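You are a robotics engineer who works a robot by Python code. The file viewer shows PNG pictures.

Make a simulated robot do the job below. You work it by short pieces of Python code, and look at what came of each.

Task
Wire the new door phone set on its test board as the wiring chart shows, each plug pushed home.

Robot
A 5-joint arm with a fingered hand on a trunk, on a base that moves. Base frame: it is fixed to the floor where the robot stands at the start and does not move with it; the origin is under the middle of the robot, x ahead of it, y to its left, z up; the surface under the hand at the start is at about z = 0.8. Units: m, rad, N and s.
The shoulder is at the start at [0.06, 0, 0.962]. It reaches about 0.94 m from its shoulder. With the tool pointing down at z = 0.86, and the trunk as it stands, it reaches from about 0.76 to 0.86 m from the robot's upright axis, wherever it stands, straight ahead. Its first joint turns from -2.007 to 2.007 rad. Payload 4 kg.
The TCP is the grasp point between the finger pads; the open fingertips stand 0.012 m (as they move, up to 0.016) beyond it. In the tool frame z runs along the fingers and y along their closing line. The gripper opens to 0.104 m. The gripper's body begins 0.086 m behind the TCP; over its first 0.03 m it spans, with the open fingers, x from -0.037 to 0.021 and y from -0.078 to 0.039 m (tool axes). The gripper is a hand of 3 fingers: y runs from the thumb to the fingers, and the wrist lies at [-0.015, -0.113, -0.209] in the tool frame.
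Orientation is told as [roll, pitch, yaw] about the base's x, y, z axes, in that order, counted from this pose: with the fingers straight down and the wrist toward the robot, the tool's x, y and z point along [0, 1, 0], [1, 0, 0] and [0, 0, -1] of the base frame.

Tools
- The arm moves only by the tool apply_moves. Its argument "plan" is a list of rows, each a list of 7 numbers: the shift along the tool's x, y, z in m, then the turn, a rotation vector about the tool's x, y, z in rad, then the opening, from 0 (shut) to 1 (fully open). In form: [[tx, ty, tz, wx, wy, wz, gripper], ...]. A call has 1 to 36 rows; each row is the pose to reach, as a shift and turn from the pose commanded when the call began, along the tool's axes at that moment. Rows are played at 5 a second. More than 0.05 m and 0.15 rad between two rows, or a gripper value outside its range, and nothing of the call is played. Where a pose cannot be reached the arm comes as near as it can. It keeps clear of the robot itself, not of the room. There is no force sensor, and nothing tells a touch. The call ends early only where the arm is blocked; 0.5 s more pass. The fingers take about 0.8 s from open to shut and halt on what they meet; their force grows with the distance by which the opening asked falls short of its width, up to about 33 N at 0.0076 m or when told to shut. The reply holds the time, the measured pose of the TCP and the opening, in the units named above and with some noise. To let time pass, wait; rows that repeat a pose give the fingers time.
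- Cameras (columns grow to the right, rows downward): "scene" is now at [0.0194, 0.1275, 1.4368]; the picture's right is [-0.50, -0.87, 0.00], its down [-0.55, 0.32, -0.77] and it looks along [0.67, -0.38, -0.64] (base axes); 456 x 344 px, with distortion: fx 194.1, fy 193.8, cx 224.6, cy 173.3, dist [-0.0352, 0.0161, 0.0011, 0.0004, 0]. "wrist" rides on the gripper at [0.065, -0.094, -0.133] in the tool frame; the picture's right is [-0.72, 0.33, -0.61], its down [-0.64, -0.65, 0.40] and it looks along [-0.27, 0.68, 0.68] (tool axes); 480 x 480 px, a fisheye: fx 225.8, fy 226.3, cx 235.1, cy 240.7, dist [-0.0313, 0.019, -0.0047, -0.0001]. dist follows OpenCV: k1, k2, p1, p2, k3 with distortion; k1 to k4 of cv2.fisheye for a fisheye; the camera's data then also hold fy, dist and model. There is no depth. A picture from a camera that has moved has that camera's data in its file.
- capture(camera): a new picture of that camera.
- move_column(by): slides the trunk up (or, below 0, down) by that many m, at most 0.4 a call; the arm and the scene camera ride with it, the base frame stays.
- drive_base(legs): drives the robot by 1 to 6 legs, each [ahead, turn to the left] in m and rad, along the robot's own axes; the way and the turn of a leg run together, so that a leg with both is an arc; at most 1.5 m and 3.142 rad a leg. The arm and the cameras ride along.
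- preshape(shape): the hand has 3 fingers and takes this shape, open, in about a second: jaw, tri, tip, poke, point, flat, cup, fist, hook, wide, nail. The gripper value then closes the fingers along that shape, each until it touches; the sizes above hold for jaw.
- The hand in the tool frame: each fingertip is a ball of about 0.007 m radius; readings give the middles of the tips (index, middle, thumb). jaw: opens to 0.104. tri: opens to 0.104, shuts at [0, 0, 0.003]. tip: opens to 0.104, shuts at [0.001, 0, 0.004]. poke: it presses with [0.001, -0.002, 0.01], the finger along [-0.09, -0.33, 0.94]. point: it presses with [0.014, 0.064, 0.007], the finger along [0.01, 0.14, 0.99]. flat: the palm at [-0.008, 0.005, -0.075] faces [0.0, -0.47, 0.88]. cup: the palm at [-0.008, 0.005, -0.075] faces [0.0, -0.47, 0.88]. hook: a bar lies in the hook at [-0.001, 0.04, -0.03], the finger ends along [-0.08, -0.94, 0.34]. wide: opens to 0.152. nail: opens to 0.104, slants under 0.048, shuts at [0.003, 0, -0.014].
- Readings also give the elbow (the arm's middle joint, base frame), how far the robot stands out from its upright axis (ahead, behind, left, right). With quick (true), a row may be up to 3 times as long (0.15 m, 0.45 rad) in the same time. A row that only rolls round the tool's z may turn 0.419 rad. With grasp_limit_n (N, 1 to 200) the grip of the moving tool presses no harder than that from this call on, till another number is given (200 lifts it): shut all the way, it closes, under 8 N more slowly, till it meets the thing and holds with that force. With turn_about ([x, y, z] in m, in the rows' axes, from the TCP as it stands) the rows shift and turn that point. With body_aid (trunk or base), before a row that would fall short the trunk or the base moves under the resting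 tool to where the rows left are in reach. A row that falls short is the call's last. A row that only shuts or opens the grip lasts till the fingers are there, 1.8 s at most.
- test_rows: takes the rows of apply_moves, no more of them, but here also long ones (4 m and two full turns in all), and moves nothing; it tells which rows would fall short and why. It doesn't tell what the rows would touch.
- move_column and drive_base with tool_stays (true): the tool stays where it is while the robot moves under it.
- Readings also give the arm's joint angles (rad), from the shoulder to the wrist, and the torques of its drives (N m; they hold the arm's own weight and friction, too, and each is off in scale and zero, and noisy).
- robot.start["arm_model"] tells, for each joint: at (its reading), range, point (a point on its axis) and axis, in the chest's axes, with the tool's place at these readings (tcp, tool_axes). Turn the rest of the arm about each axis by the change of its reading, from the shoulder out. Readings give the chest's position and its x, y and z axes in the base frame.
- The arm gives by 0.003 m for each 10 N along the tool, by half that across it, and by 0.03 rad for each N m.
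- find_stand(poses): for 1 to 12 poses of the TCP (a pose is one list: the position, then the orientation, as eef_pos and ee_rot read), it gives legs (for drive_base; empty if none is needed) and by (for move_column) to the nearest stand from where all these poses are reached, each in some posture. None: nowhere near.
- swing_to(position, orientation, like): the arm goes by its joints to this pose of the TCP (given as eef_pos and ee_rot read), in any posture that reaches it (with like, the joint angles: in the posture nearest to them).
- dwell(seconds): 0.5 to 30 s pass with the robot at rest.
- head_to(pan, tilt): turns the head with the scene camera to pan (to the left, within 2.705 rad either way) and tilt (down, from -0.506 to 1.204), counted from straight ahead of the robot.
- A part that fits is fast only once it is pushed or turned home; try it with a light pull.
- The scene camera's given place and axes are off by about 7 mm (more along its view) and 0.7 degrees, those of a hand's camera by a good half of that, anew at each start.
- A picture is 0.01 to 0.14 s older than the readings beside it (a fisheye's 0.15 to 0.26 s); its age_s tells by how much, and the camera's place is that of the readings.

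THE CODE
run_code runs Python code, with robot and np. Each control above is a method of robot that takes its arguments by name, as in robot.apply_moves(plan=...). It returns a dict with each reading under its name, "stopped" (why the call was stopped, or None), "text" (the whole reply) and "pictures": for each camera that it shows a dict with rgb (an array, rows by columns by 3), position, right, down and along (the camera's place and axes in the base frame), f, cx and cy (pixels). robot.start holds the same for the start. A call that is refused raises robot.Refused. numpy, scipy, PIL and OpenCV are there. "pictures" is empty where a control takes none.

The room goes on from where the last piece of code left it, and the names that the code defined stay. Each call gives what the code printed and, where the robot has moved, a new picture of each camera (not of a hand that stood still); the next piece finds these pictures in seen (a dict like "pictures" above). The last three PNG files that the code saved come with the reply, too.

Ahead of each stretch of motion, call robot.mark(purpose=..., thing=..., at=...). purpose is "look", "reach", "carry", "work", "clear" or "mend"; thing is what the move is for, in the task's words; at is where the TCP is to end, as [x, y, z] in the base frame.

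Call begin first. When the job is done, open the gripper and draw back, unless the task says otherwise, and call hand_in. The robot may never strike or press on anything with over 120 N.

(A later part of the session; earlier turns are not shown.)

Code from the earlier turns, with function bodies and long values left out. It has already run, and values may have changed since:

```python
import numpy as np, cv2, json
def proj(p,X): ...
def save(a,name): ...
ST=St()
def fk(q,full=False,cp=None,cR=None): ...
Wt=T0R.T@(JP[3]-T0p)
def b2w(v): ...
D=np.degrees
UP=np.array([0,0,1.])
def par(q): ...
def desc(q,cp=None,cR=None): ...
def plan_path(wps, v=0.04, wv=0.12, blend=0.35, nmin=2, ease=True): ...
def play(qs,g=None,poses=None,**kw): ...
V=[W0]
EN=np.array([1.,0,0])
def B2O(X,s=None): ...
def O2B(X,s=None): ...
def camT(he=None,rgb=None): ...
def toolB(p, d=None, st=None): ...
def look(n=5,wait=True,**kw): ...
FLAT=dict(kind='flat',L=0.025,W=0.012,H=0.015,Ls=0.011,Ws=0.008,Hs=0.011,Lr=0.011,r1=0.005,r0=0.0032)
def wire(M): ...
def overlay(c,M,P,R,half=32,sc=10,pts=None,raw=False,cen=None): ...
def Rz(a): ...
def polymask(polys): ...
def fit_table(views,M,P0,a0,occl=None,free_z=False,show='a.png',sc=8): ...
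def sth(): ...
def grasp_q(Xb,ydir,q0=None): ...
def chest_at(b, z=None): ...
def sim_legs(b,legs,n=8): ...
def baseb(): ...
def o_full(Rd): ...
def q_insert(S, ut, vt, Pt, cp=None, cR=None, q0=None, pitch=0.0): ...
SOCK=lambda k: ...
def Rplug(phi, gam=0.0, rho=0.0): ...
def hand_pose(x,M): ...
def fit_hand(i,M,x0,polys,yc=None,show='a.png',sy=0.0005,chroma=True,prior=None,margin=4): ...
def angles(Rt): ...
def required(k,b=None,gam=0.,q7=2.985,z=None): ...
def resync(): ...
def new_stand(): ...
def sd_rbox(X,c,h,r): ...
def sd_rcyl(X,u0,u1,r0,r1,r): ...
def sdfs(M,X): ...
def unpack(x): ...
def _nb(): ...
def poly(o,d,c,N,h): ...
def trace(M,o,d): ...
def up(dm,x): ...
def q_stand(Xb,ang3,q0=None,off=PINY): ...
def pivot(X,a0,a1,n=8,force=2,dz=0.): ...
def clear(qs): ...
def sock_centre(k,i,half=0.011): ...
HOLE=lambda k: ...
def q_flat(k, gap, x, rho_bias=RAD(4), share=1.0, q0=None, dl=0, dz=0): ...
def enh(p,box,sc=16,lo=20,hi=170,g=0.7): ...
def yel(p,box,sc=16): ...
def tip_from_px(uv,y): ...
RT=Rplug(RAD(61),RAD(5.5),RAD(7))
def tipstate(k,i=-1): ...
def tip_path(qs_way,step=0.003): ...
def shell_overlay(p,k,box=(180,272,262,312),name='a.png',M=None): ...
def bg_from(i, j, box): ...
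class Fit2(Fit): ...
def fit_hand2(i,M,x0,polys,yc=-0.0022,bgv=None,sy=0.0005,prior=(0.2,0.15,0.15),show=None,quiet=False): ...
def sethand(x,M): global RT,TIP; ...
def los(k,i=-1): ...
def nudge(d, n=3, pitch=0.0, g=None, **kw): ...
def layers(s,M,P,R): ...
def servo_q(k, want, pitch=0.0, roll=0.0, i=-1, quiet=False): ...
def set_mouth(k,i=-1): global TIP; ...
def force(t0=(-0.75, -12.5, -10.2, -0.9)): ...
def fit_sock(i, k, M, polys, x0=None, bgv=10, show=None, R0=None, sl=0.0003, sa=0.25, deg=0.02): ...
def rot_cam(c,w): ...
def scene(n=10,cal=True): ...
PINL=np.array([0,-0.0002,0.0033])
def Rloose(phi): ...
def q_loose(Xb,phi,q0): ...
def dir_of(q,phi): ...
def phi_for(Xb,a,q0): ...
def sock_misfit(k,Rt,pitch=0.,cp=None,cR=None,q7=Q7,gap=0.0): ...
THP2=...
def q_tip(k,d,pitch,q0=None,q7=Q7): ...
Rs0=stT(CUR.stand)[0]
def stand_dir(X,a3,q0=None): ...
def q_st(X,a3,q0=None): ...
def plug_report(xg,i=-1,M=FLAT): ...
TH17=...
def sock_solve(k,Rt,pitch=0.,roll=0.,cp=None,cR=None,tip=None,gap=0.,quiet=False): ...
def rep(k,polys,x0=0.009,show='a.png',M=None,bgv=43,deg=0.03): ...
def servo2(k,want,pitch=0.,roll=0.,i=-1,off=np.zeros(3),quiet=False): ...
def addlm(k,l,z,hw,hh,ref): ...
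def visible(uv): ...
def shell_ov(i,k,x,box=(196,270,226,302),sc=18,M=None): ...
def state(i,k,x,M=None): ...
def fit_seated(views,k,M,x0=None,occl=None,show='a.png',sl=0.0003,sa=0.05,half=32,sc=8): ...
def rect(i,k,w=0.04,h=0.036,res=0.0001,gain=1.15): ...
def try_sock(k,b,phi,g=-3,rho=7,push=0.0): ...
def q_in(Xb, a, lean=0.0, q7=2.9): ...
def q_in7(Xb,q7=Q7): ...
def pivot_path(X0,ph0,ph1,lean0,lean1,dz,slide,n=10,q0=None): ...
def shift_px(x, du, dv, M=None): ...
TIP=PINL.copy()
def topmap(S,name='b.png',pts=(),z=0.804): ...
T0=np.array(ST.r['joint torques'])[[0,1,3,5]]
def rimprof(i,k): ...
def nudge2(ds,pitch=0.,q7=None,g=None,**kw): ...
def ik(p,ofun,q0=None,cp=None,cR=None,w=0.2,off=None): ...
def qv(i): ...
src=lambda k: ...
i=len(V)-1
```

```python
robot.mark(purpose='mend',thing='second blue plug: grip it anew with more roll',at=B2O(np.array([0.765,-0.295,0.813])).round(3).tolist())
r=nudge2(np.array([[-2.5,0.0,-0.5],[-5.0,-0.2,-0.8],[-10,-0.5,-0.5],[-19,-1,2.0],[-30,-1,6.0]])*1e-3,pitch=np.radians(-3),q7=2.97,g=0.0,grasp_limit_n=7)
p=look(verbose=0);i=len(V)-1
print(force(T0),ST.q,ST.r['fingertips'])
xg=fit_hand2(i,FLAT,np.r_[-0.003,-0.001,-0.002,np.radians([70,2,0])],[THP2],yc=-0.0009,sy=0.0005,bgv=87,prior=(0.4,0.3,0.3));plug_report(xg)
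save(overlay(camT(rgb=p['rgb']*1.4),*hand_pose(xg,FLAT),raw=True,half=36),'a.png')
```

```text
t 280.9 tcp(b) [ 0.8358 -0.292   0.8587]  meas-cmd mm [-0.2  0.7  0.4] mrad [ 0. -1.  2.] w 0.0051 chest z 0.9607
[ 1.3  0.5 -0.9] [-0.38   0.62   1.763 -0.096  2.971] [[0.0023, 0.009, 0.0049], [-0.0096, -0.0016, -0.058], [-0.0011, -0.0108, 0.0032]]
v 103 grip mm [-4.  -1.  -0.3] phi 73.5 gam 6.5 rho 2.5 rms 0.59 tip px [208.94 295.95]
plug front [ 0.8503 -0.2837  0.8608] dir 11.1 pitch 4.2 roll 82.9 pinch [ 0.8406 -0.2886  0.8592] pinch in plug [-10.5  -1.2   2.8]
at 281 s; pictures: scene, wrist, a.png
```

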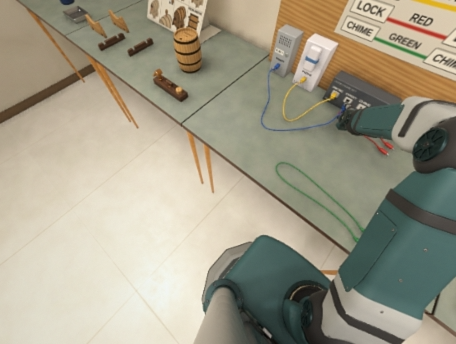

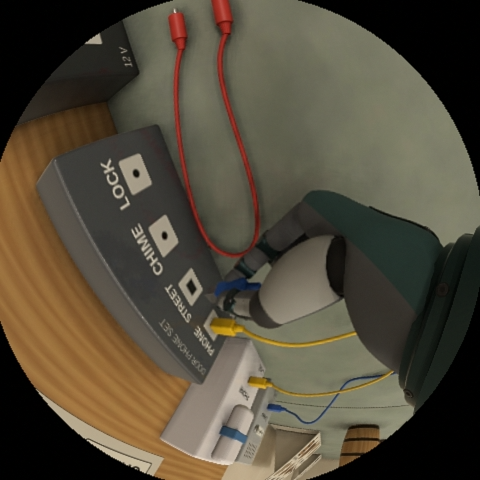

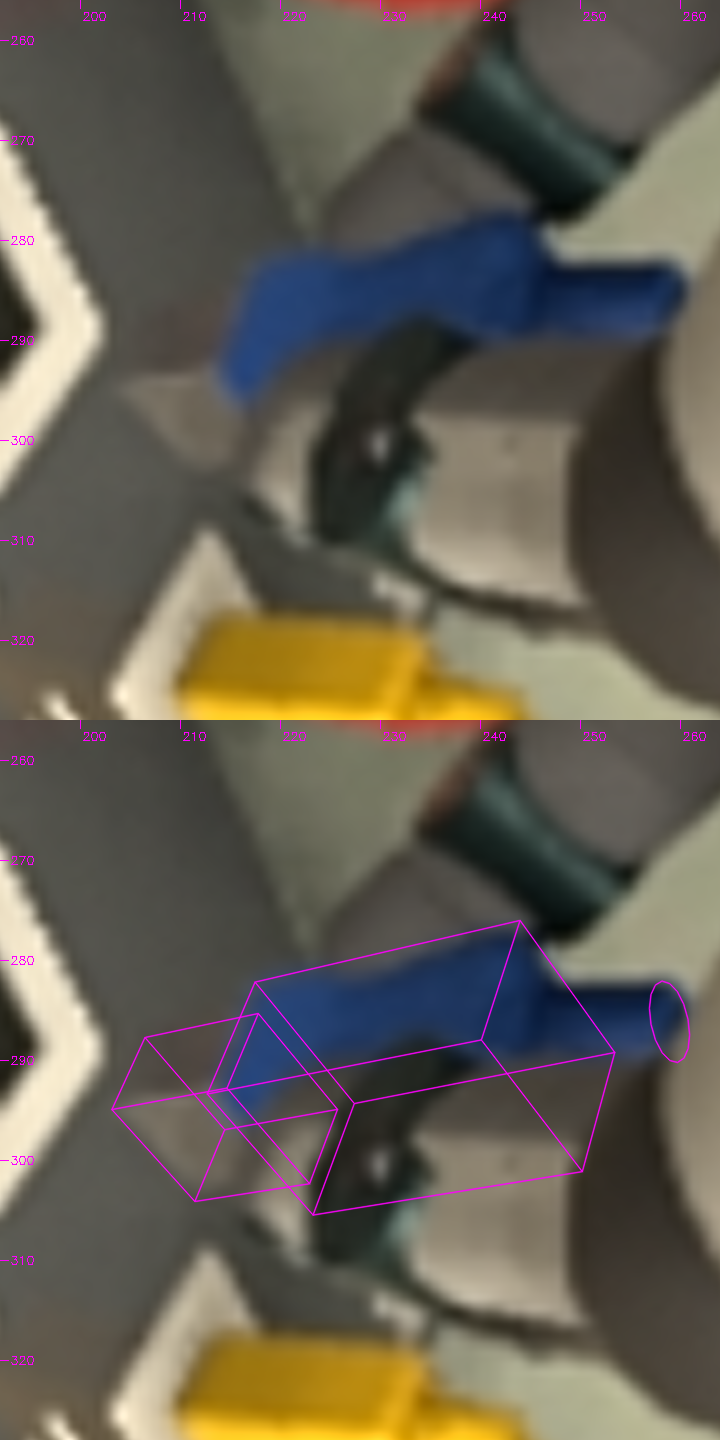

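```python
X1=np.array([0.765,-0.295,0.8145])
qa=q_st(X1,np.radians([64,0,12]),[-0.4,0.6,2.3,-1.1,1.1]);pa=par(qa);p0=par(ST.q);print(desc(qa))
w1=p0.copy();w1[:3]=B2O(np.array([0.805,-0.297,0.862]));w1[4]=2.6;w1[3]-=0.08
w2=pa.copy();w2[:3]+=UP*0.035+b2w(EN*0.005);w2[4]+=0.2;w2[3]+=0.06
qs=plan_path([w1,w2,pa],v=0.02,wv=0.12);print(len(qs));clear(qs)
P,R=fk(qa);_,Pt,Rt=hand_pose(xg,FLAT);A=Rs0@R@Rt;print('plug pitch %.1f roll %.1f dir %.1f'%(D(np.arcsin(A[2,0])),D(np.arcsin(A[2,1])),D(np.arctan2(A[1,0],A[0,0]))))
zz=[O2B(P+R@(Pt+Rt@a))[2] for a,b in wire(FLAT)];print(min(zz),O2B(P+R@Wt))
```

```text
q [-0.34  0.71  2.11 -1.03  1.12] tcp [ 0.761 -0.298  0.816] tilt 64.0 ytilt 12.0 ydir -30.0 wrist [ 0.554 -0.404  0.869] elbow [ 0.413 -0.448  1.193] cam [ 0.615 -0.319  0.911]
18
over bench mm [18. 18. 17. 16. 15. 16. 16. 18. 21. 24. 28. 32. 35. 36. 37. 30. 15.  8.] to face mm [ 46.  56.  65.  71.  75.  79.  82.  85.  88.  90.  93.  95.  98. 100.
 103. 106. 108. 109.]
plug pitch -10.6 roll -8.4 dir 65.1
0.801056673529523 [ 0.55720005 -0.4051376   0.86876637]
at 281 s; pictures: none, as the robot has not moved
```

```python
r=play(qs,0.0)
p=look(verbose=0);i=len(V)-1
xg=fit_hand2(i,FLAT,xg,[THP2],yc=-0.0009,sy=0.0005,bgv=None,prior=(0.4,0.3,0.3));plug_report(xg)
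save(overlay(camT(rgb=p['rgb']*1.2),*hand_pose(xg,FLAT),raw=True,half=36),'a.png')
```

```text
t 285.6 tcp(b) [ 0.7609 -0.2985  0.8151]  meas-cmd mm [-0.4 -0.1 -0.9] mrad [8. 1. 1.] w 0.0028 chest z 0.9607
v 104 grip mm [-4.  -0.9 -0.5] phi 70.2 gam 8.0 rho 0.9 rms 0.99 tip px [207.83 295.48]
plug front [ 0.7662 -0.2852  0.811 ] dir 67.5 pitch -7.8 roll -10.0 pinch [ 0.7633 -0.2945  0.815 ] pinch in plug [-10.2  -1.4   2.5]
at 286 s; pictures: scene, wrist, a.png
```

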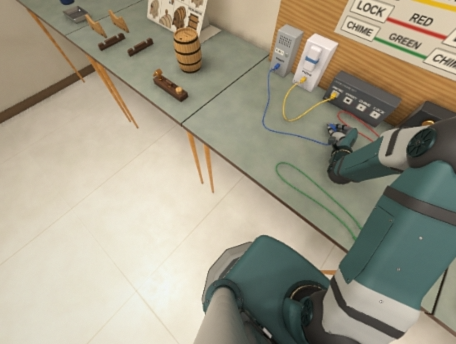

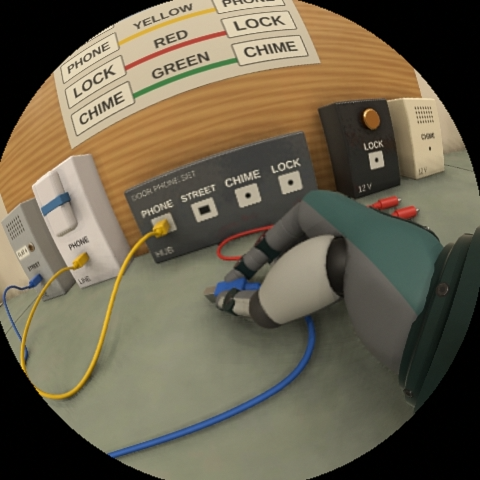

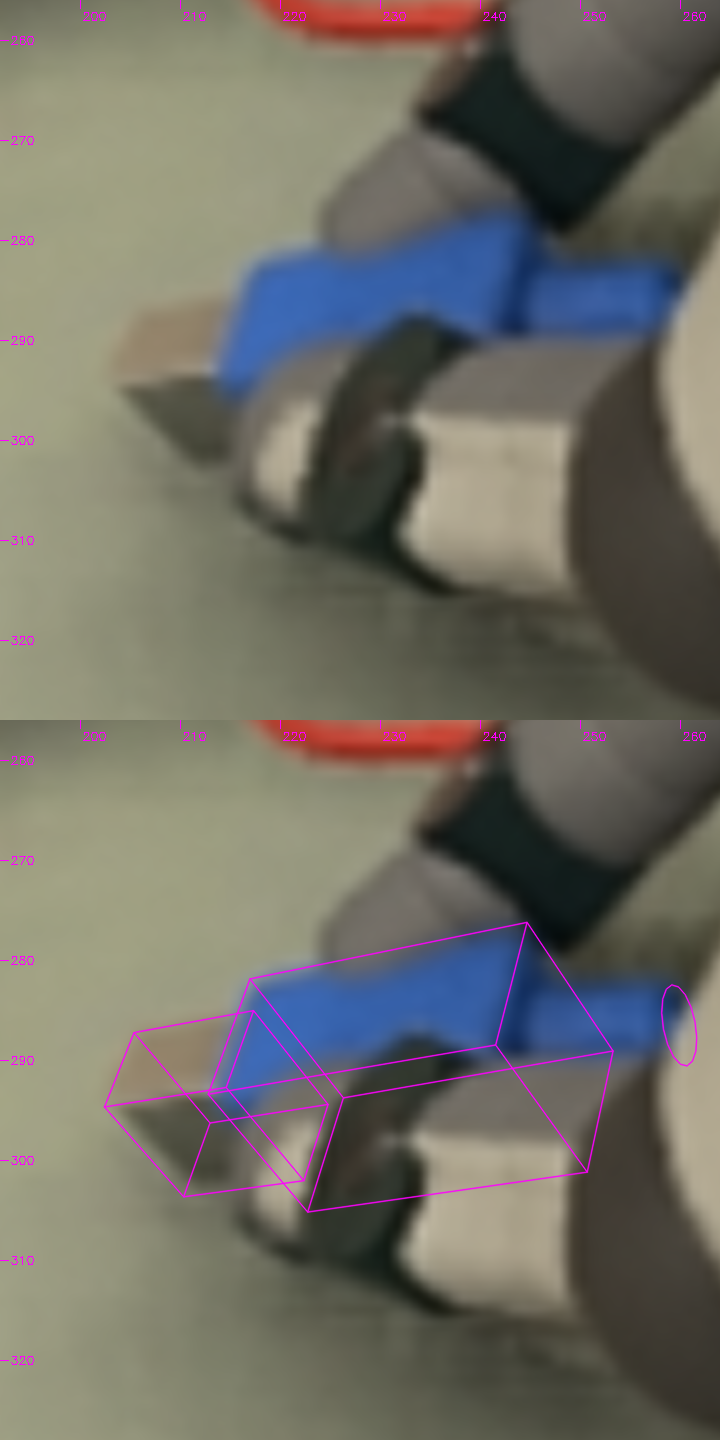

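```python
u=Rz(np.radians(65))[:,0]
A3=np.radians([64,0,12])
qs=[q_st(X1+UP*dz-u*b,A3,qa) for dz,b in ((-0.001,0),(-0.0015,0),(-0.0017,0),(-0.0017,0.003),(-0.0017,0.0065))]
r=play(qs,[0.06,0.12,0.165,0.165,0.165])
p=look(verbose=0);i=len(V)-1
tp,tR=toolB(p);print('pinch',(tp+tR@PINL).round(4),ST.r['fingertips'])
Pf,af=fit_table([i],FLAT,np.array([0.767,-0.285,0.8088]),np.radians(66),occl={i:polymask([TH17])},show='a.png')
print('pinch in plug',((tp+tR@PINL-Pf)@Rz(af)*1e3).round(1),'angles',D(angles(tR.T@Rz(af))).round(1))
```

```text
t 288.1 tcp(b) [ 0.7576 -0.304   0.8138]  meas-cmd mm [-1.   0.3 -0.5] mrad [-3.  5.  1.] w 0.0201 chest z 0.9607
pinch [ 0.7611 -0.3004  0.8128] [[-0.0002, 0.0162, 0.0037], [-0.0093, -0.0046, -0.0476], [0.0004, -0.0171, 0.0034]]
plug front [ 0.7682 -0.2849  0.8088] dir 66.6 rms 0.51
pinch in plug [-17.1   0.4   4. ] angles [62.6  6.1 12. ]
at 289 s; pictures: scene, wrist, a.png
```

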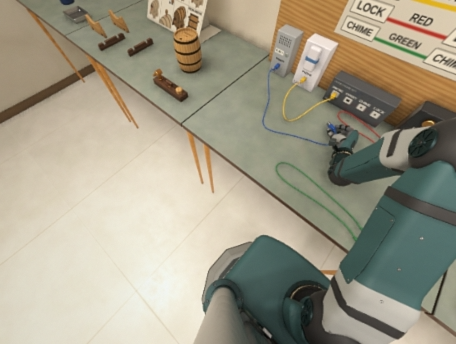

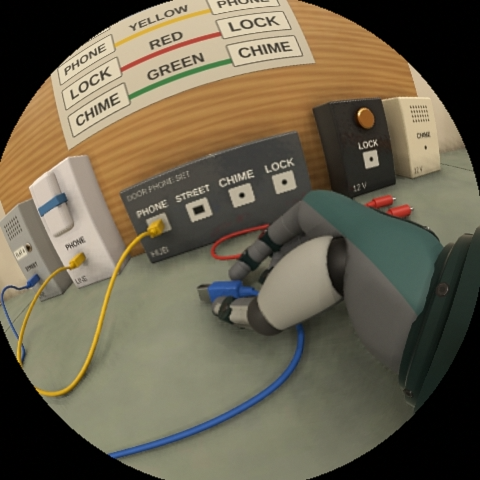

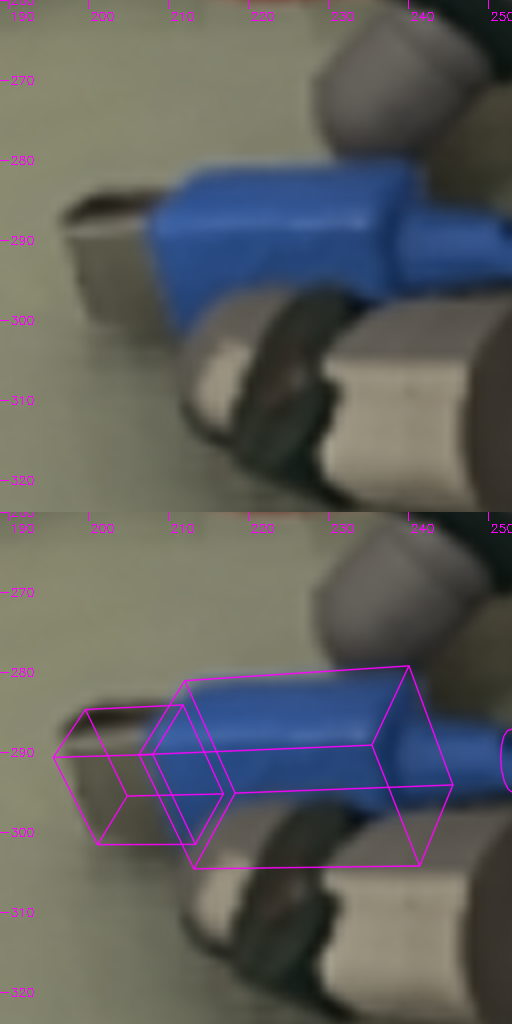

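```python
xo=fit_hand2(i,FLAT,np.r_[-0.003,-0.0005,0.007,np.radians([63,4,22])],[TH17],yc=0,sy=0.002,bgv=None,prior=(0.4,0.3,0.5));plug_report(xo)
X2=X1-u*0.0065+UP*(-0.0025)
q2=q_st(X2,A3,qa)
r=play([q2,q2],[0.13,0.0],grasp_limit_n=10)
p=look(verbose=0);i=len(V)-1;print(ST.r['fingertips'])
xg=fit_hand2(i,FLAT,xo,[THP2],yc=-0.0009,sy=0.0005,bgv=None,prior=(0.4,0.3,0.5));plug_report(xg)
save(overlay(camT(rgb=p['rgb']*1.2),*hand_pose(xg,FLAT),raw=True,half=36),'a.png')
```

```text
v 105 grip mm [-2.2 -1.   6.6] phi 60.6 gam 6.9 rho 23.7 rms 0.51 tip px [199.47 292.48]
plug front [ 0.7677 -0.2848  0.8098] dir 67.8 pitch 1.9 roll 11.4 pinch [ 0.7611 -0.3004  0.8128] pinch in plug [-16.9   0.9   3.5]
t 289.9 tcp(b) [ 0.7563 -0.3047  0.8124]  meas-cmd mm [-2.3 -0.4 -1.1] mrad [-3.  5.  2.] w 0.0136 chest z 0.9607
[[-0.0001, 0.0126, 0.0023], [-0.0079, -0.0041, -0.0577], [0.0004, -0.0108, 0.0026]]
v 106 grip mm [-1.5 -0.9  6.1] phi 63.9 gam 6.3 rho 8.7 rms 0.59 tip px [200.07 292.63]
plug front [ 0.7678 -0.285   0.8087] dir 66.4 pitch -1.2 roll -3.2 pinch [ 0.761  -0.3004  0.8117] pinch in plug [-16.9  -0.1   2.6]
at 290 s; pictures: scene, wrist, a.png
```

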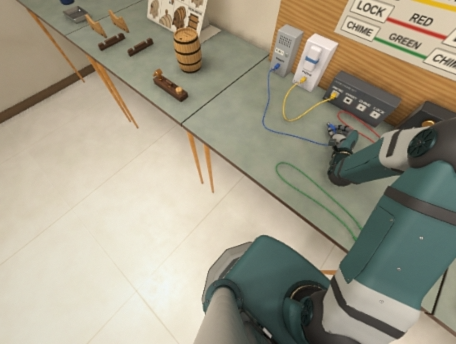

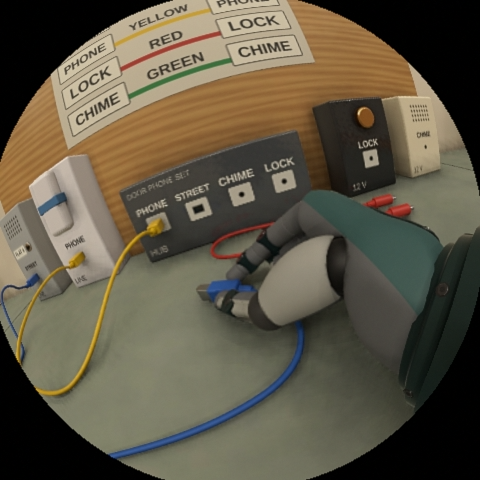

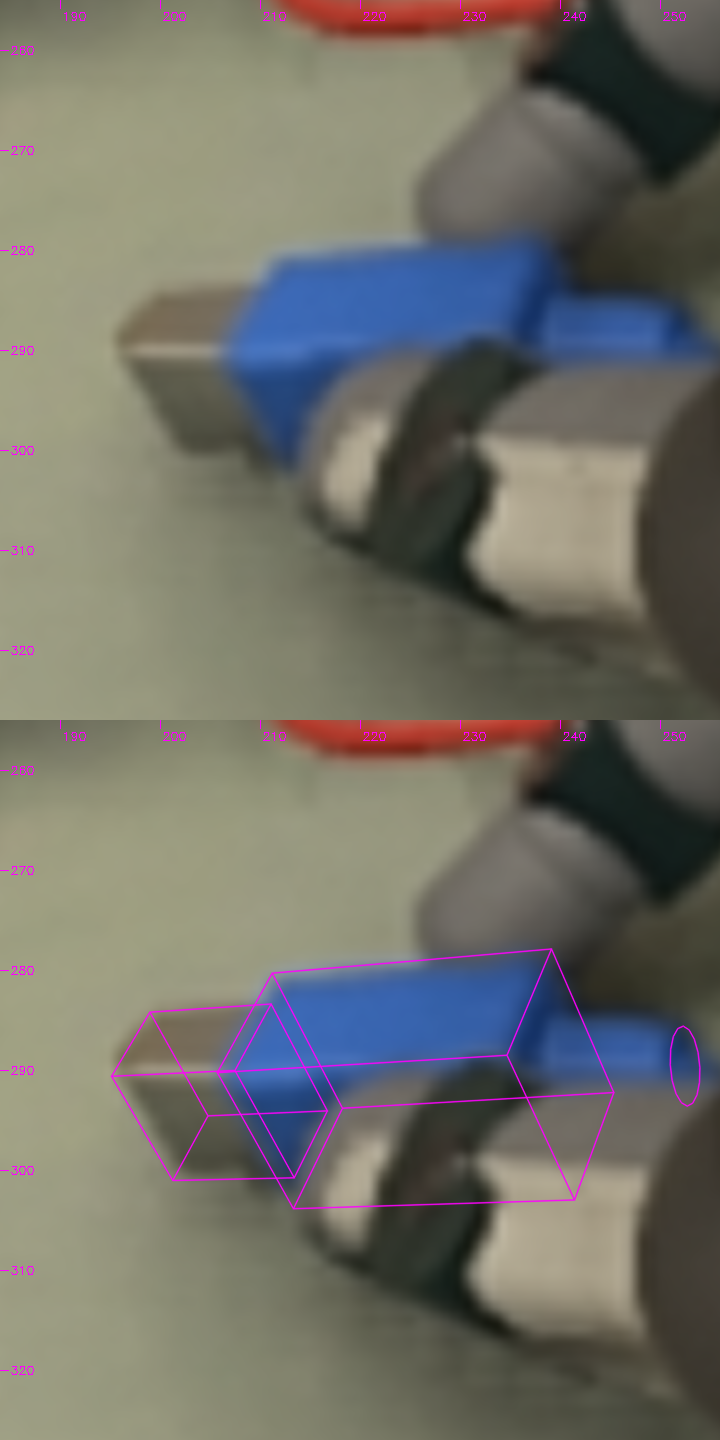

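```python
sethand(xg,FLAT)
qe=sock_solve('hS',RT,np.radians(3),tip=TIP,gap=0.014);pe=par(qe);p0=par(ST.q)
w1=p0.copy();w1[:3]+=b2w(np.array([0.005,0,0.04]));w1[4]+=0.15;w1[3]+=0.06
w2=pe.copy();w2[:3]+=b2w(np.array([-0.025,0,0.014]));w2[4]-=0.12
qs=plan_path([w1,w2,pe],v=0.022,wv=0.13);print(len(qs));clear(qs)
robot.mark(purpose='carry',thing='second blue plug to hub STREET',at=list(map(float,fk(qe)[0])))
r=play(qs[:3],0.0)
p=look(verbose=0);i=len(V)-1;print(ST.r['fingertips'])
xg=fit_hand2(i,FLAT,xg,[THP2],yc=-0.0009,sy=0.0005,bgv=None,prior=(0.4,0.3,0.5));plug_report(xg)
save(np.vstack([enh(V[j],(190,272,255,310),sc=14,hi=200) for j in (87,106,i)]),'a.png')
```

```text
q7 2.99 misfit [-0.  -3.   1.1] over bench 10 e 0.0000
17
over bench mm [17. 38. 39. 37. 34. 32. 27. 23. 20. 19. 18. 19. 20. 21. 21. 14. 10.] to face mm [110. 107. 104. 100.  97.  93.  90.  87.  83.  80.  76.  72.  68.  63.
  56.  43.  37.]
t 291.5 tcp(b) [ 0.7664 -0.3014  0.849 ]  meas-cmd mm [-0.5  0.7 -0.1] mrad [-3.  2.  3.] w 0.0131 chest z 0.9607
[[-0.0001, 0.0126, 0.0023], [-0.0081, -0.0034, -0.0588], [0.0, -0.0125, 0.0021]]
v 107 grip mm [-2.5  0.1  8. ] phi 62.6 gam 6.0 rho 9.8 rms 0.47 tip px [200.12 292.38]
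plug front [ 0.779  -0.2813  0.846 ] dir 61.8 pitch 6.6 roll 11.4 pinch [ 0.7698 -0.2973  0.8483] pinch in plug [-18.    1.4   4.2]
at 292 s; pictures: scene, wrist, a.png
```

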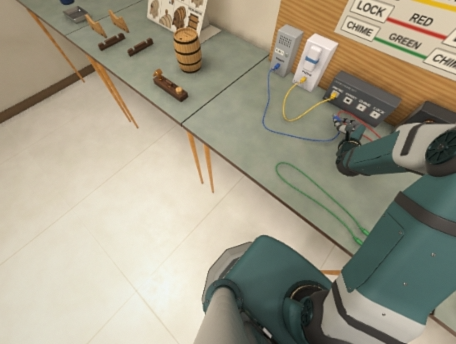

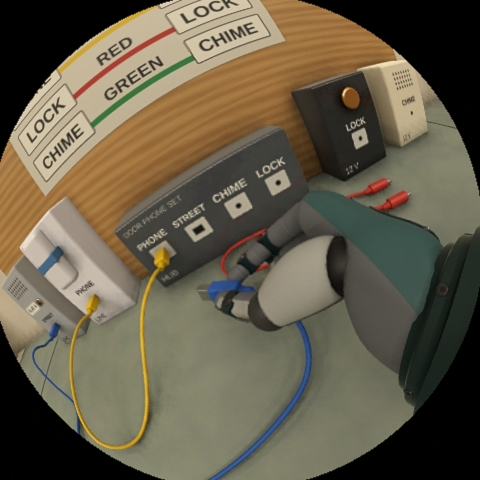

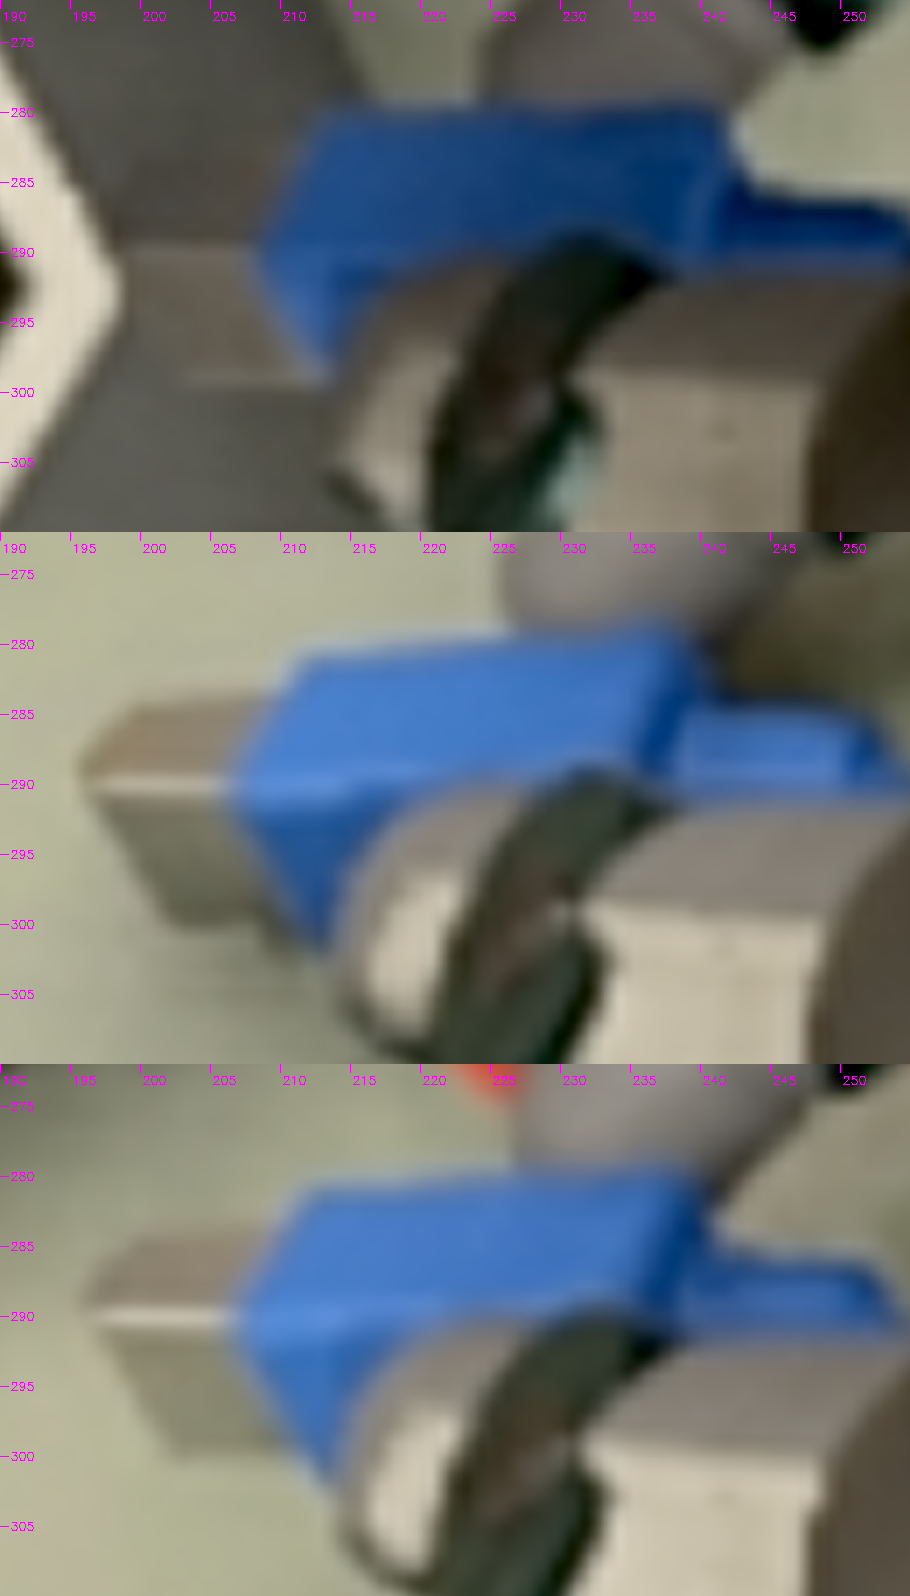

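```python
def ridge_poly(x,M=FLAT,wd=2.2):
    c=camT();_,Pt,Rt=hand_pose(x,M)
    a=proj(c,[Pt+Rt@[M['Ls']-0.0015,0.0037,0.0057],Pt+Rt@[0.001,0.0037,0.0057]]);b=proj(c,[Pt+Rt@[-0.002,0.0057,0.0073],Pt+Rt@[-0.04,0.0057,0.0073]])
    return [[tuple(s[0]+[0,-wd]),tuple(s[1]+[0,-wd]),tuple(s[1]+[0,wd]),tuple(s[0]+[0,wd])] for s in (a,b)]
for j,bg,x0 in ((72,None,[-2,-1,6,44,4,8]),(73,None,[-2,-1,6,44,4,8]),(74,73,[-2,-1,6,44,4,8]),(86,None,[-3,-1,5,62,4.5,6]),(87,10,[-2.3,-1,4.7,62,4.4,6]),(88,87,[-2.1,-1,4.3,62,4.4,6]),(106,None,[-1.5,-1,6,63,6,6]),(107,None,[-1.5,-1,6,63,6,6])):
    x0=np.r_[np.array(x0[:3])*1e-3,np.radians(x0[3:])]
    x1=fit_hand2(j,FLAT,x0,[THP2],yc=-0.0009,sy=0.0001,bgv=bg,prior=(0.4,0.3,0.5))
    x2=fit_hand2(j,FLAT,x1,[THP2]+ridge_poly(x1),yc=-0.0009,sy=0.0001,bgv=bg,prior=(0.4,0.3,0.5));print()
print(np.round(ridge_poly(x1),1))
```

```text
v 72 grip mm [-1.  -0.9  7.9] phi 45.7 gam 2.1 rho 6.4 rms 0.53 tip px [195.94 284.75]
v 72 grip mm [-1.1 -0.9  7.8] phi 45.1 gam 3.2 rho 6.0 rms 0.44 tip px [195.75 285.01]

v 73 grip mm [-1.1 -0.9  8.1] phi 43.7 gam 4.0 rho 4.4 rms 0.61 tip px [195.19 285.01]
v 73 grip mm [-1.1 -0.9  8.3] phi 44.0 gam 3.5 rho 7.5 rms 0.63 tip px [195.3  284.95]

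v 74 grip mm [-1.7 -0.9  7.9] phi 47.4 gam 5.5 rho 4.8 rms 0.48 tip px [196.09 287.26]
v 74 grip mm [-1.7 -0.9  7.8] phi 47.3 gam 5.3 rho 6.7 rms 0.50 tip px [196.18 287.18]

v 86 grip mm [-3.  -0.9  5.6] phi 62.7 gam 4.4 rho 8.8 rms 0.45 tip px [201.78 292.38]
v 86 grip mm [-3.  -0.9  5.7] phi 62.7 gam 4.6 rho 9.2 rms 0.43 tip px [201.75 292.48]

v 87 grip mm [-2.1 -0.9  4.6] phi 62.9 gam 4.3 rho 3.3 rms 0.40 tip px [201.73 291.48]
v 87 grip mm [-2.2 -0.9  4.6] phi 62.5 gam 4.8 rho 1.1 rms 0.39 tip px [201.51 291.59]

v 88 grip mm [-2.  -0.9  4.2] phi 61.1 gam 4.9 rho 2.2 rms 0.50 tip px [201.26 290.97]
v 88 grip mm [-2.1 -0.9  4.6] phi 61.6 gam 4.1 rho 5.4 rms 0.48 tip px [201.34 290.96]

v 106 grip mm [-1.5 -0.9  6.1] phi 64.0 gam 6.2 rho 8.6 rms 0.59 tip px [200.1  292.62]
v 106 grip mm [-1.5 -0.9  6.7] phi 65.0 gam 4.5 rho 9.9 rms 0.52 tip px [200.39 292.44]

v 107 grip mm [-1.9 -0.9  6.6] phi 63.5 gam 5.1 rho 9.8 rms 0.44 tip px [200.31 292.39]
v 107 grip mm [-1.9 -0.9  6.5] phi 63.5 gam 5.0 rho 7.4 rms 0.36 tip px [200.39 292.37]

[[[197.2 288. ]
  [206.8 287.7]
  [206.8 292.1]
  [197.2 292.4]]

 [[208.3 287.8]
  [254.1 285.7]
  [254.1 290.1]
  [208.3 292.2]]]
at 292 s; pictures: none, as the robot has not moved
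```

```python
xg=np.r_[-0.0019,-0.0009,0.0065,np.radians([63.5,5.0,8.0])];sethand(xg,FLAT)
qe=sock_solve('hS',RT,np.radians(3.5),tip=TIP,gap=0.012);pe=par(qe)
w2=pe.copy();w2[:3]+=b2w(np.array([-0.025,0,0.014]));w2[4]-=0.12
qs=plan_path([w2,pe],v=0.022,wv=0.13);print(len(qs));clear(qs)
r=play(qs,0.0)
p=look(verbose=1);i=len(V)-1
T0=np.array(ST.r['joint torques'])[[0,1,3,5]];print('T0',T0)
xg=fit_hand2(i,FLAT,xg,[THP2],yc=-0.0009,sy=0.0001,bgv=87)
d,L=state(i,'hS',xg)
save(np.vstack([enh(V[j],(180,272,255,310),sc=13,hi=h) for j,h in ((87,150),(107,200),(i,150))]),'a.png')
```

```text
q7 2.99 misfit [-0.  -3.5  0.4] over bench 8 e 0.0000
15
over bench mm [37. 34. 31. 27. 22. 19. 17. 15. 15. 16. 18. 19. 19. 12.  8.] to face mm [102.  98.  95.  92.  88.  85.  81.  77.  74.  70.  65.  60.  53.  41.
  34.]
t 295.4 tcp(b) [ 0.8406 -0.287   0.8487]  meas-cmd mm [-2.3  0.7 -0.2] mrad [ 1.  3. -2.] w 0.0132 chest z 0.9607
he [-2.7 -1.1  2.6 -0.1  4.2  2.9  1.9  1.   2.5 -0.4] +- [0.2 0.2 0.5 0.6 0.5 0.6] planes [0.8886 0.947 ] [0.6 0.6] sock z 0.8502 stand 1 [ 0.8  0.2 11.7]
 v 108 9 rms 0.09 d [-0.4  0.1  0.3  0.9  1.6  2.4]
T0 [ -0.81 -11.75  -9.71  -0.93]
v 108 grip mm [-1.3 -0.9  6.1] phi 61.9 gam 4.5 rho 7.8 rms 0.46 tip px [199.73 291.05]
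tip-hole mm (n,l,z) [-13.5   -0.75   0.05] misfit [-0.2 -3.  -1.3] hole px [187.91 291.14] tip px [199.73 291.05]
   off the line of sight (l,z) mm [ 10.49 -11.24] los [ 1.    0.83 -0.84]
at 296 s; pictures: scene, wrist, a.png
```

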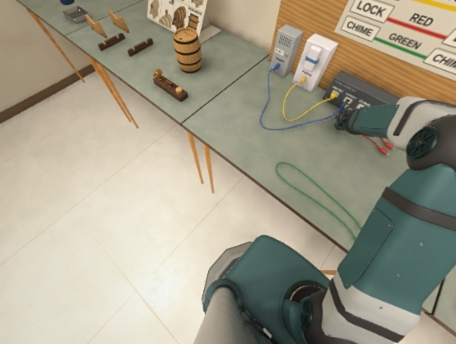

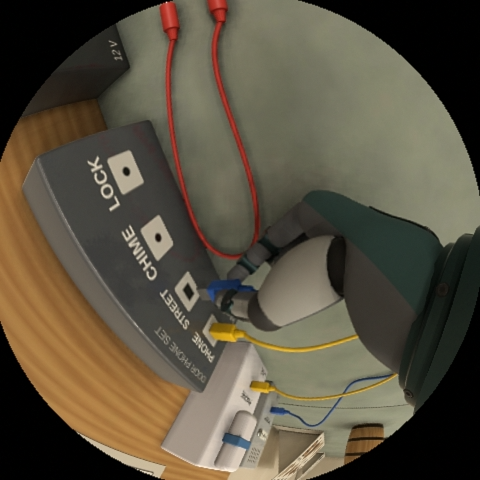

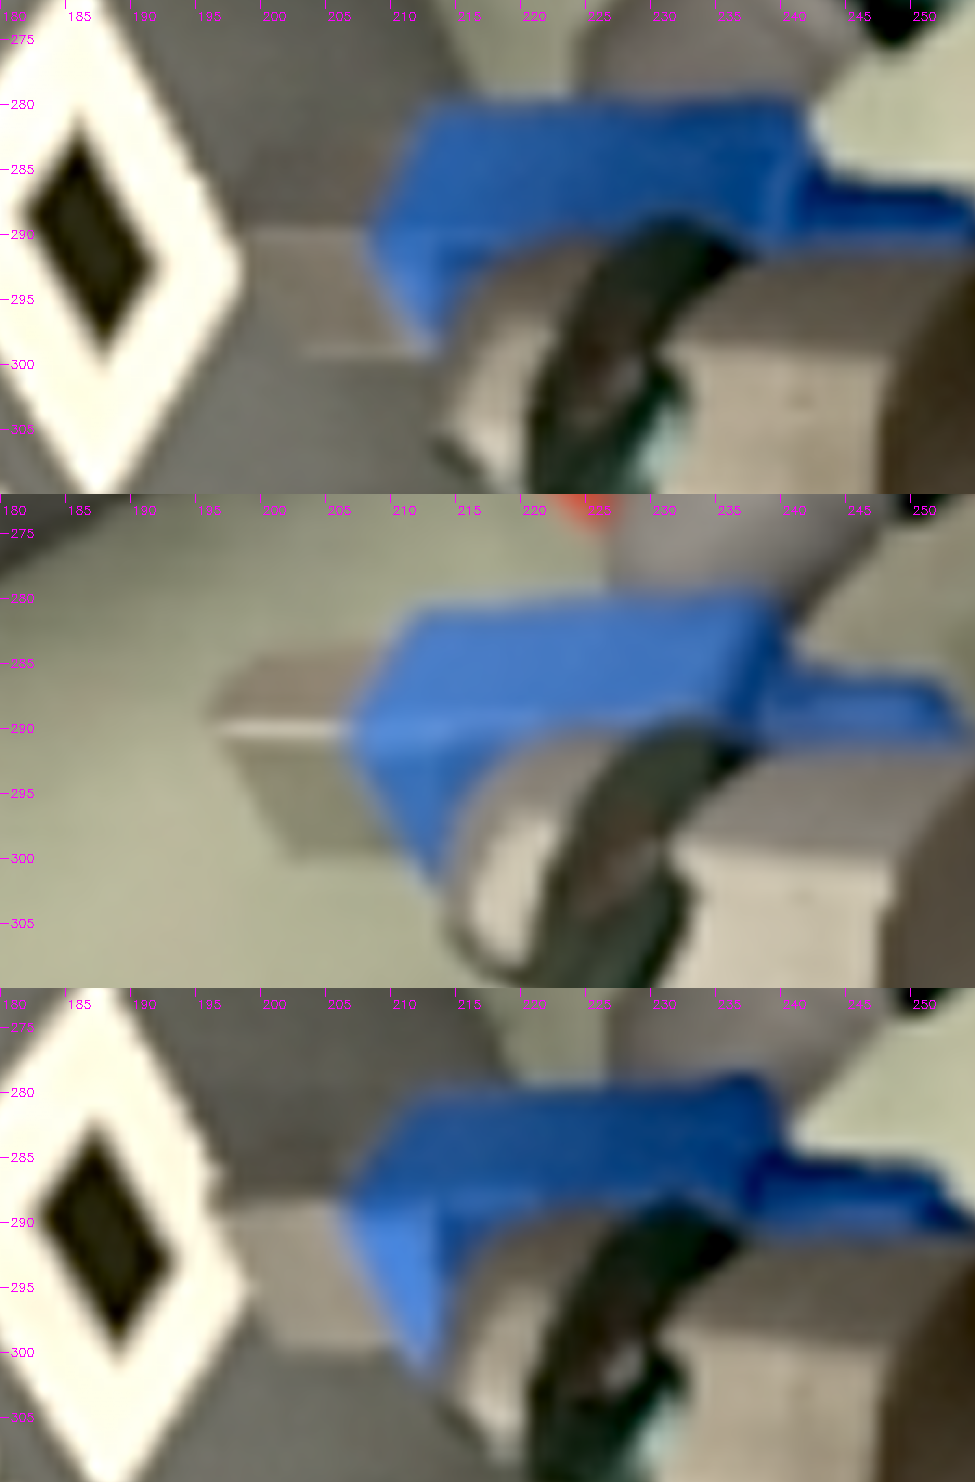

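```python
robot.mark(purpose='work',thing='second blue plug into hub STREET',at=B2O(HOLE('hS')-EN*0.018).round(3).tolist())
L2=np.array([1,0.88,-0.87]);dl=L2*(-0.002)-d;print(dl*1e3)
r=nudge2([dl*s for s in (0.35,0.7,0.9,1)],g=0.0)
p=look(verbose=0);i=len(V)-1
xg=fit_hand2(i,FLAT,xg,[THP2],yc=-0.0009,sy=0.0001,bgv=87)
d,L=state(i,'hS',xg);print(force(T0));rimprof(i,'hS')
save(np.hstack([rect(j,'hS',w=0.024,h=0.022,res=0.00007,gain=1.4) for j in (89,94,i)]),'a.png')
save(shell_ov(i,'hS',xg,box=(188,274,226,308)),'b.png')
```

```text
[11.50235272 -1.01125739  1.69258545]
t 296.8 tcp(b) [ 0.8538 -0.2873  0.8502]  meas-cmd mm [-0.6  1.3 -0.4] mrad [-4. -2.  1.] w 0.0128 chest z 0.9607
v 109 grip mm [-1.1 -0.9  5.7] phi 62.3 gam 5.1 rho 7.9 rms 0.53 tip px [199.81 291.29]
tip-hole mm (n,l,z) [-2.33 -3.3   2.5 ] misfit [-0.2 -3.7 -1. ] hole px [200.56 292.01] tip px [199.81 291.29]
   off the line of sight (l,z) mm [-1.15  0.33] los [ 1.    0.92 -0.93]
[1.1 0.7 0.1]
109 [(-4.5, 2.36, 43, 3.6), (-3.0, 2.02, 51, 3.5), (-1.5, 2.31, 44, 3.6), (0.0, 2.2, 47, 3.7), (1.5, 2.52, 45, 3.7), (3.0, 2.22, 52, 3.6), (4.5, 2.11, 54, 3.4)]
at 297 s; pictures: scene, wrist, a.png, b.png
```

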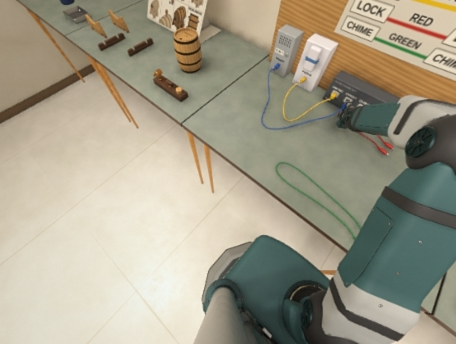

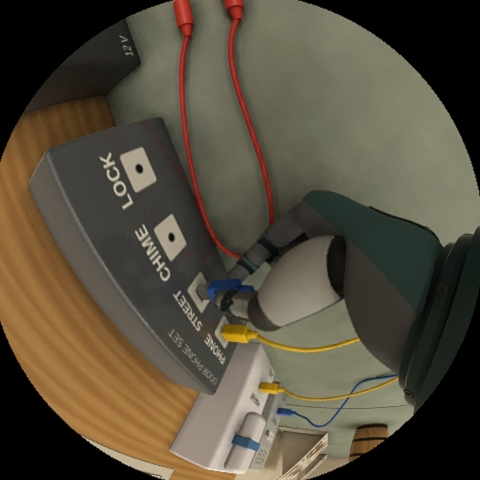

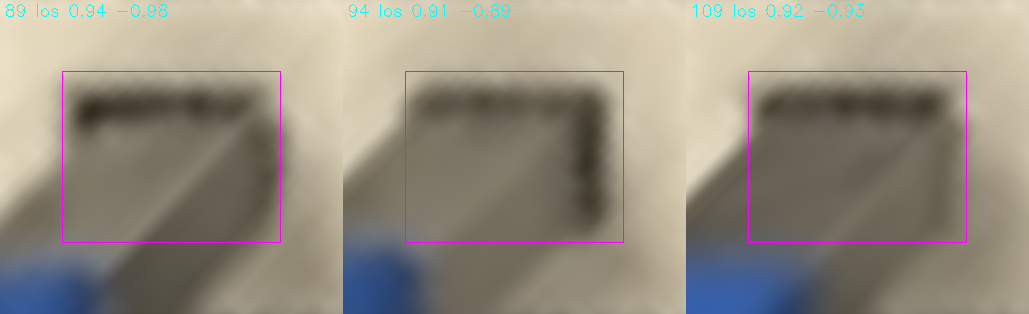

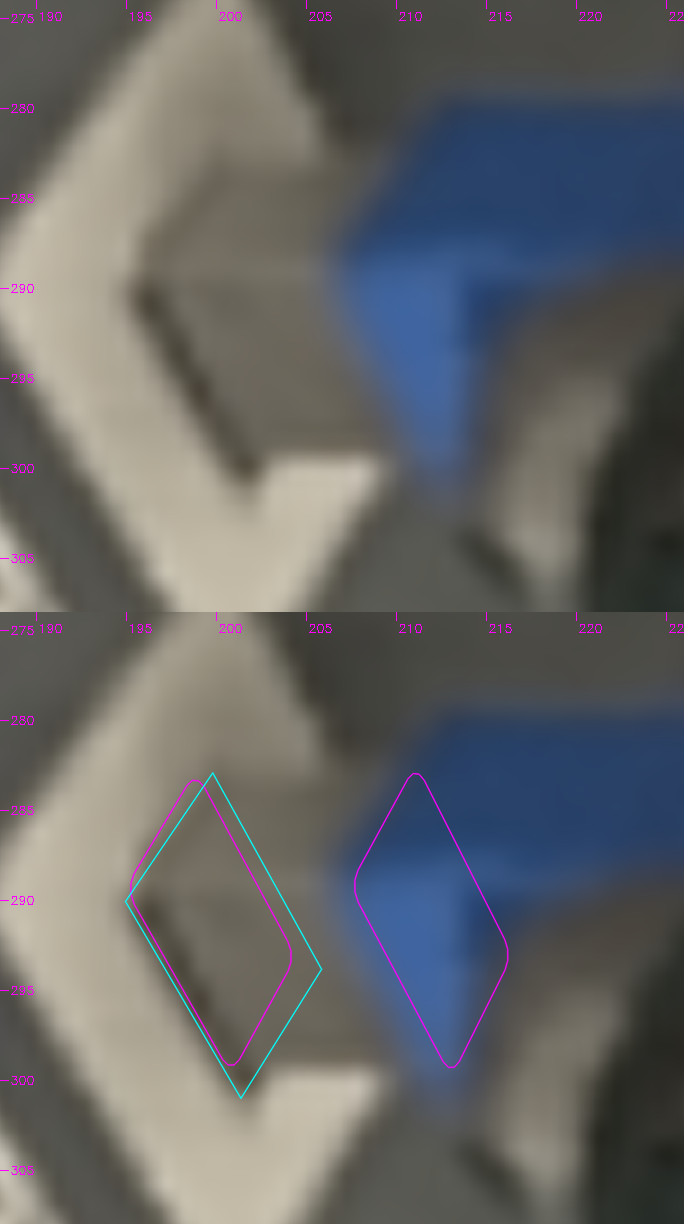

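```python
for j in (88,94,108,109): fit_hand2(j,FLAT,xg if j>100 else np.r_[-0.002,-0.001,0.0043,np.radians([61,4,3])],[THP2],yc=-0.0009,sy=0.01,bgv=87)
r=nudge2(np.array([[0.4,1.3,-0.3],[1.4,2.3,-1.2]])*1e-3,g=0.0)
p=look(verbose=0,free=False);i=len(V)-1
xg=fit_hand2(i,FLAT,xg,[THP2],yc=-0.0009,sy=0.0001,bgv=87)
d,L=state(i,'hS',xg);print(force(T0));rimprof(i,'hS')
save(np.hstack([rect(j,'hS',w=0.024,h=0.022,res=0.00007,gain=1.4) for j in (94,109,i)]),'a.png')
```

```text
v 88 grip mm [-1.  -2.6  1.7] phi 61.8 gam 4.1 rho 0.5 rms 0.49 tip px [201.3  290.98]
v 94 grip mm [-2.  -0.9  4.2] phi 60.3 gam 3.7 rho 1.8 rms 0.46 tip px [201.26 290.06]
v 108 grip mm [-0.7 -1.7  4.8] phi 62.4 gam 4.0 rho 8.3 rms 0.46 tip px [199.8  291.05]
v 109 grip mm [-0.8 -1.4  5.2] phi 63.2 gam 4.2 rho 9.4 rms 0.54 tip px [200.02 291.2 ]
t 298.0 tcp(b) [ 0.8531 -0.2853  0.8488]  meas-cmd mm [-2.7  1.1 -0.6] mrad [ 0. -0.  3.] w 0.0133 chest z 0.9607
v 110 grip mm [-1.  -0.9  6.4] phi 57.6 gam 4.3 rho 6.4 rms 0.47 tip px [198.4  289.41]
tip-hole mm (n,l,z) [-1.4  -1.92  0.85] misfit [-1.9 -3.3 -5.7] hole px [198.48 290.34] tip px [198.4  289.41]
   off the line of sight (l,z) mm [-0.65 -0.45] los [ 1.    0.9  -0.93]
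[ 3.1  1.  -0.4]
110 [(-4.5, 2.49, 35, 3.3), (-3.0, 2.72, 29, 3.4), (-1.5, 2.44, 40, 3.4), (0.0, 2.37, 41, 3.4), (1.5, 2.49, 40, 3.5), (3.0, 2.3, 43, 3.4), (4.5, 2.48, 40, 3.5)]
at 299 s; pictures: scene, wrist, a.png
```

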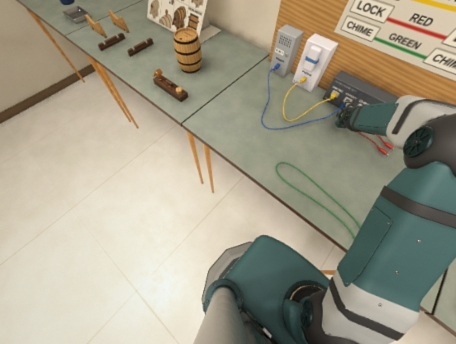

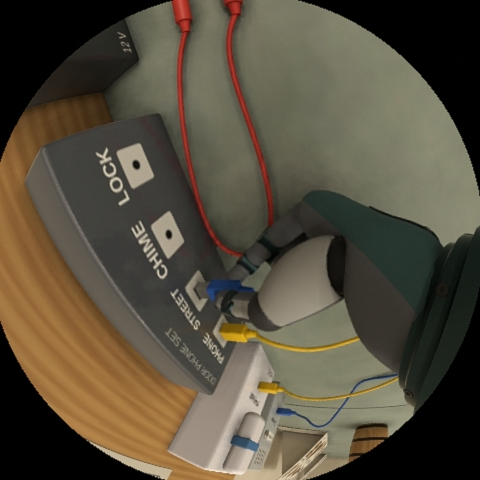

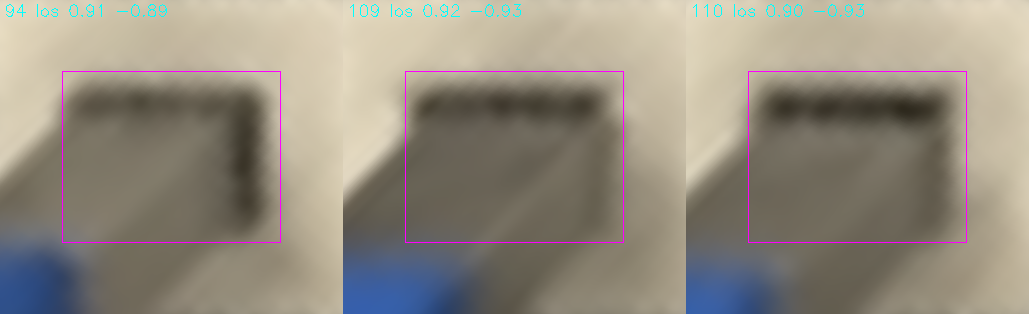

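```python
for j in (87,88,89,90,92,93,94,96,108,109,110):
    tp,tR=toolB(V[j]);print(j,'pinch-hole',((tp+tR@PINL-HOLE('hS'))*1e3).round(1),'lag',((O2B(V[j]['cp'])-tp)*1e3).round(1),'d',(V[j]['d']*1e3).round(1),len(V[j]['obs']),V[j]['tips'][[0,2]].round(4).tolist())
save(np.vstack([enh(V[j],(186,266,260,316),sc=10,hi=h) for j,h in ((108,150),(109,150),(110,150))]),'a.png')
```

```text
87 pinch-hole [-42.4  -1.1  -0.1] lag [-1.  -1.7 -0.3] d [ 0.1  0.6 -0.3 -0.   1.  -0.4] 9 [[0.0018, 0.0095, 0.0034], [0.0006, -0.0122, 0.0028]]
88 pinch-hole [-31.3  -5.4   1.5] lag [ 0.5 -1.1 -0.3] d [ 0.1  0.2 -0.2 -0.4  3.6  0.1] 7 [[0.0018, 0.0095, 0.0034], [0.0006, -0.0122, 0.0028]]
89 pinch-hole [-28.1  -3.5  -0.4] lag [ 0.3 -0.6  0.1] d [-0.2 -0.3 -0.6 -0.2 -0.2  0. ] 6 [[0.0018, 0.0095, 0.0034], [0.0006, -0.0122, 0.0028]]
90 pinch-hole [-27.2  -2.   -1.7] lag [ 3.6 -0.2  0.6] d [-0.1 -0.4  0.2  2.  -0.3  0.4] 6 [[0.0014, 0.0096, 0.0032], [0.0006, -0.0122, 0.0028]]
92 pinch-hole [-30.5   0.5  -0.6] lag [ 0.5  0.3 -0.2] d [ 0.3  0.4  0.3 -0.4  2.3  1.9] 7 [[0.0014, 0.0096, 0.0032], [0.0021, -0.0118, 0.0032]]
93 pinch-hole [-28.1   0.8  -0.6] lag [ 0.6 -0.2 -0.4] d [ 0.1 -0.1  0.4 -0.7  2.8  0.5] 7 [[0.0014, 0.0096, 0.0032], [0.0007, -0.0122, 0.0028]]
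94 pinch-hole [-26.8  -0.   -1.9] lag [ 0.8 -0.7  0.2] d [-0.4 -0.1  0.  -0.2  3.6  0.7] 7 [[0.0014, 0.0096, 0.0032], [0.0007, -0.0122, 0.0028]]
96 pinch-hole [-26.4  -0.6  -3. ] lag [ 0.9 -0.2  0.5] d [ 0.8 -0.5  0.2  0.5  2.5 -0.6] 7 [[0.0006, 0.0114, 0.0051], [0.0007, -0.0122, 0.0028]]
108 pinch-hole [-42.4  -2.6  -1.7] lag [ 1.4 -0.8 -0.1] d [-0.4  0.2  0.3  0.9  1.5  2.3] 9 [[0.0018, 0.013, 0.0039], [0.0014, -0.0113, 0.0012]]
109 pinch-hole [-31.   -5.    0.4] lag [ 1.4  0.8 -0.6] d [-0.5 -1.3  0.4  0.1  2.1  2.7] 7 [[0.0012, 0.012, 0.0035], [0.0015, -0.0105, 0.0016]]
110 pinch-hole [-30.5  -1.6  -1. ] lag [ 2.4 -0.3 -0.4] d [0.3 0.4 0.7 0.1 4.3 0.3] 7 [[0.0009, 0.0114, 0.003], [0.0009, -0.0112, 0.0018]]
at 299 s; pictures: a.png
```

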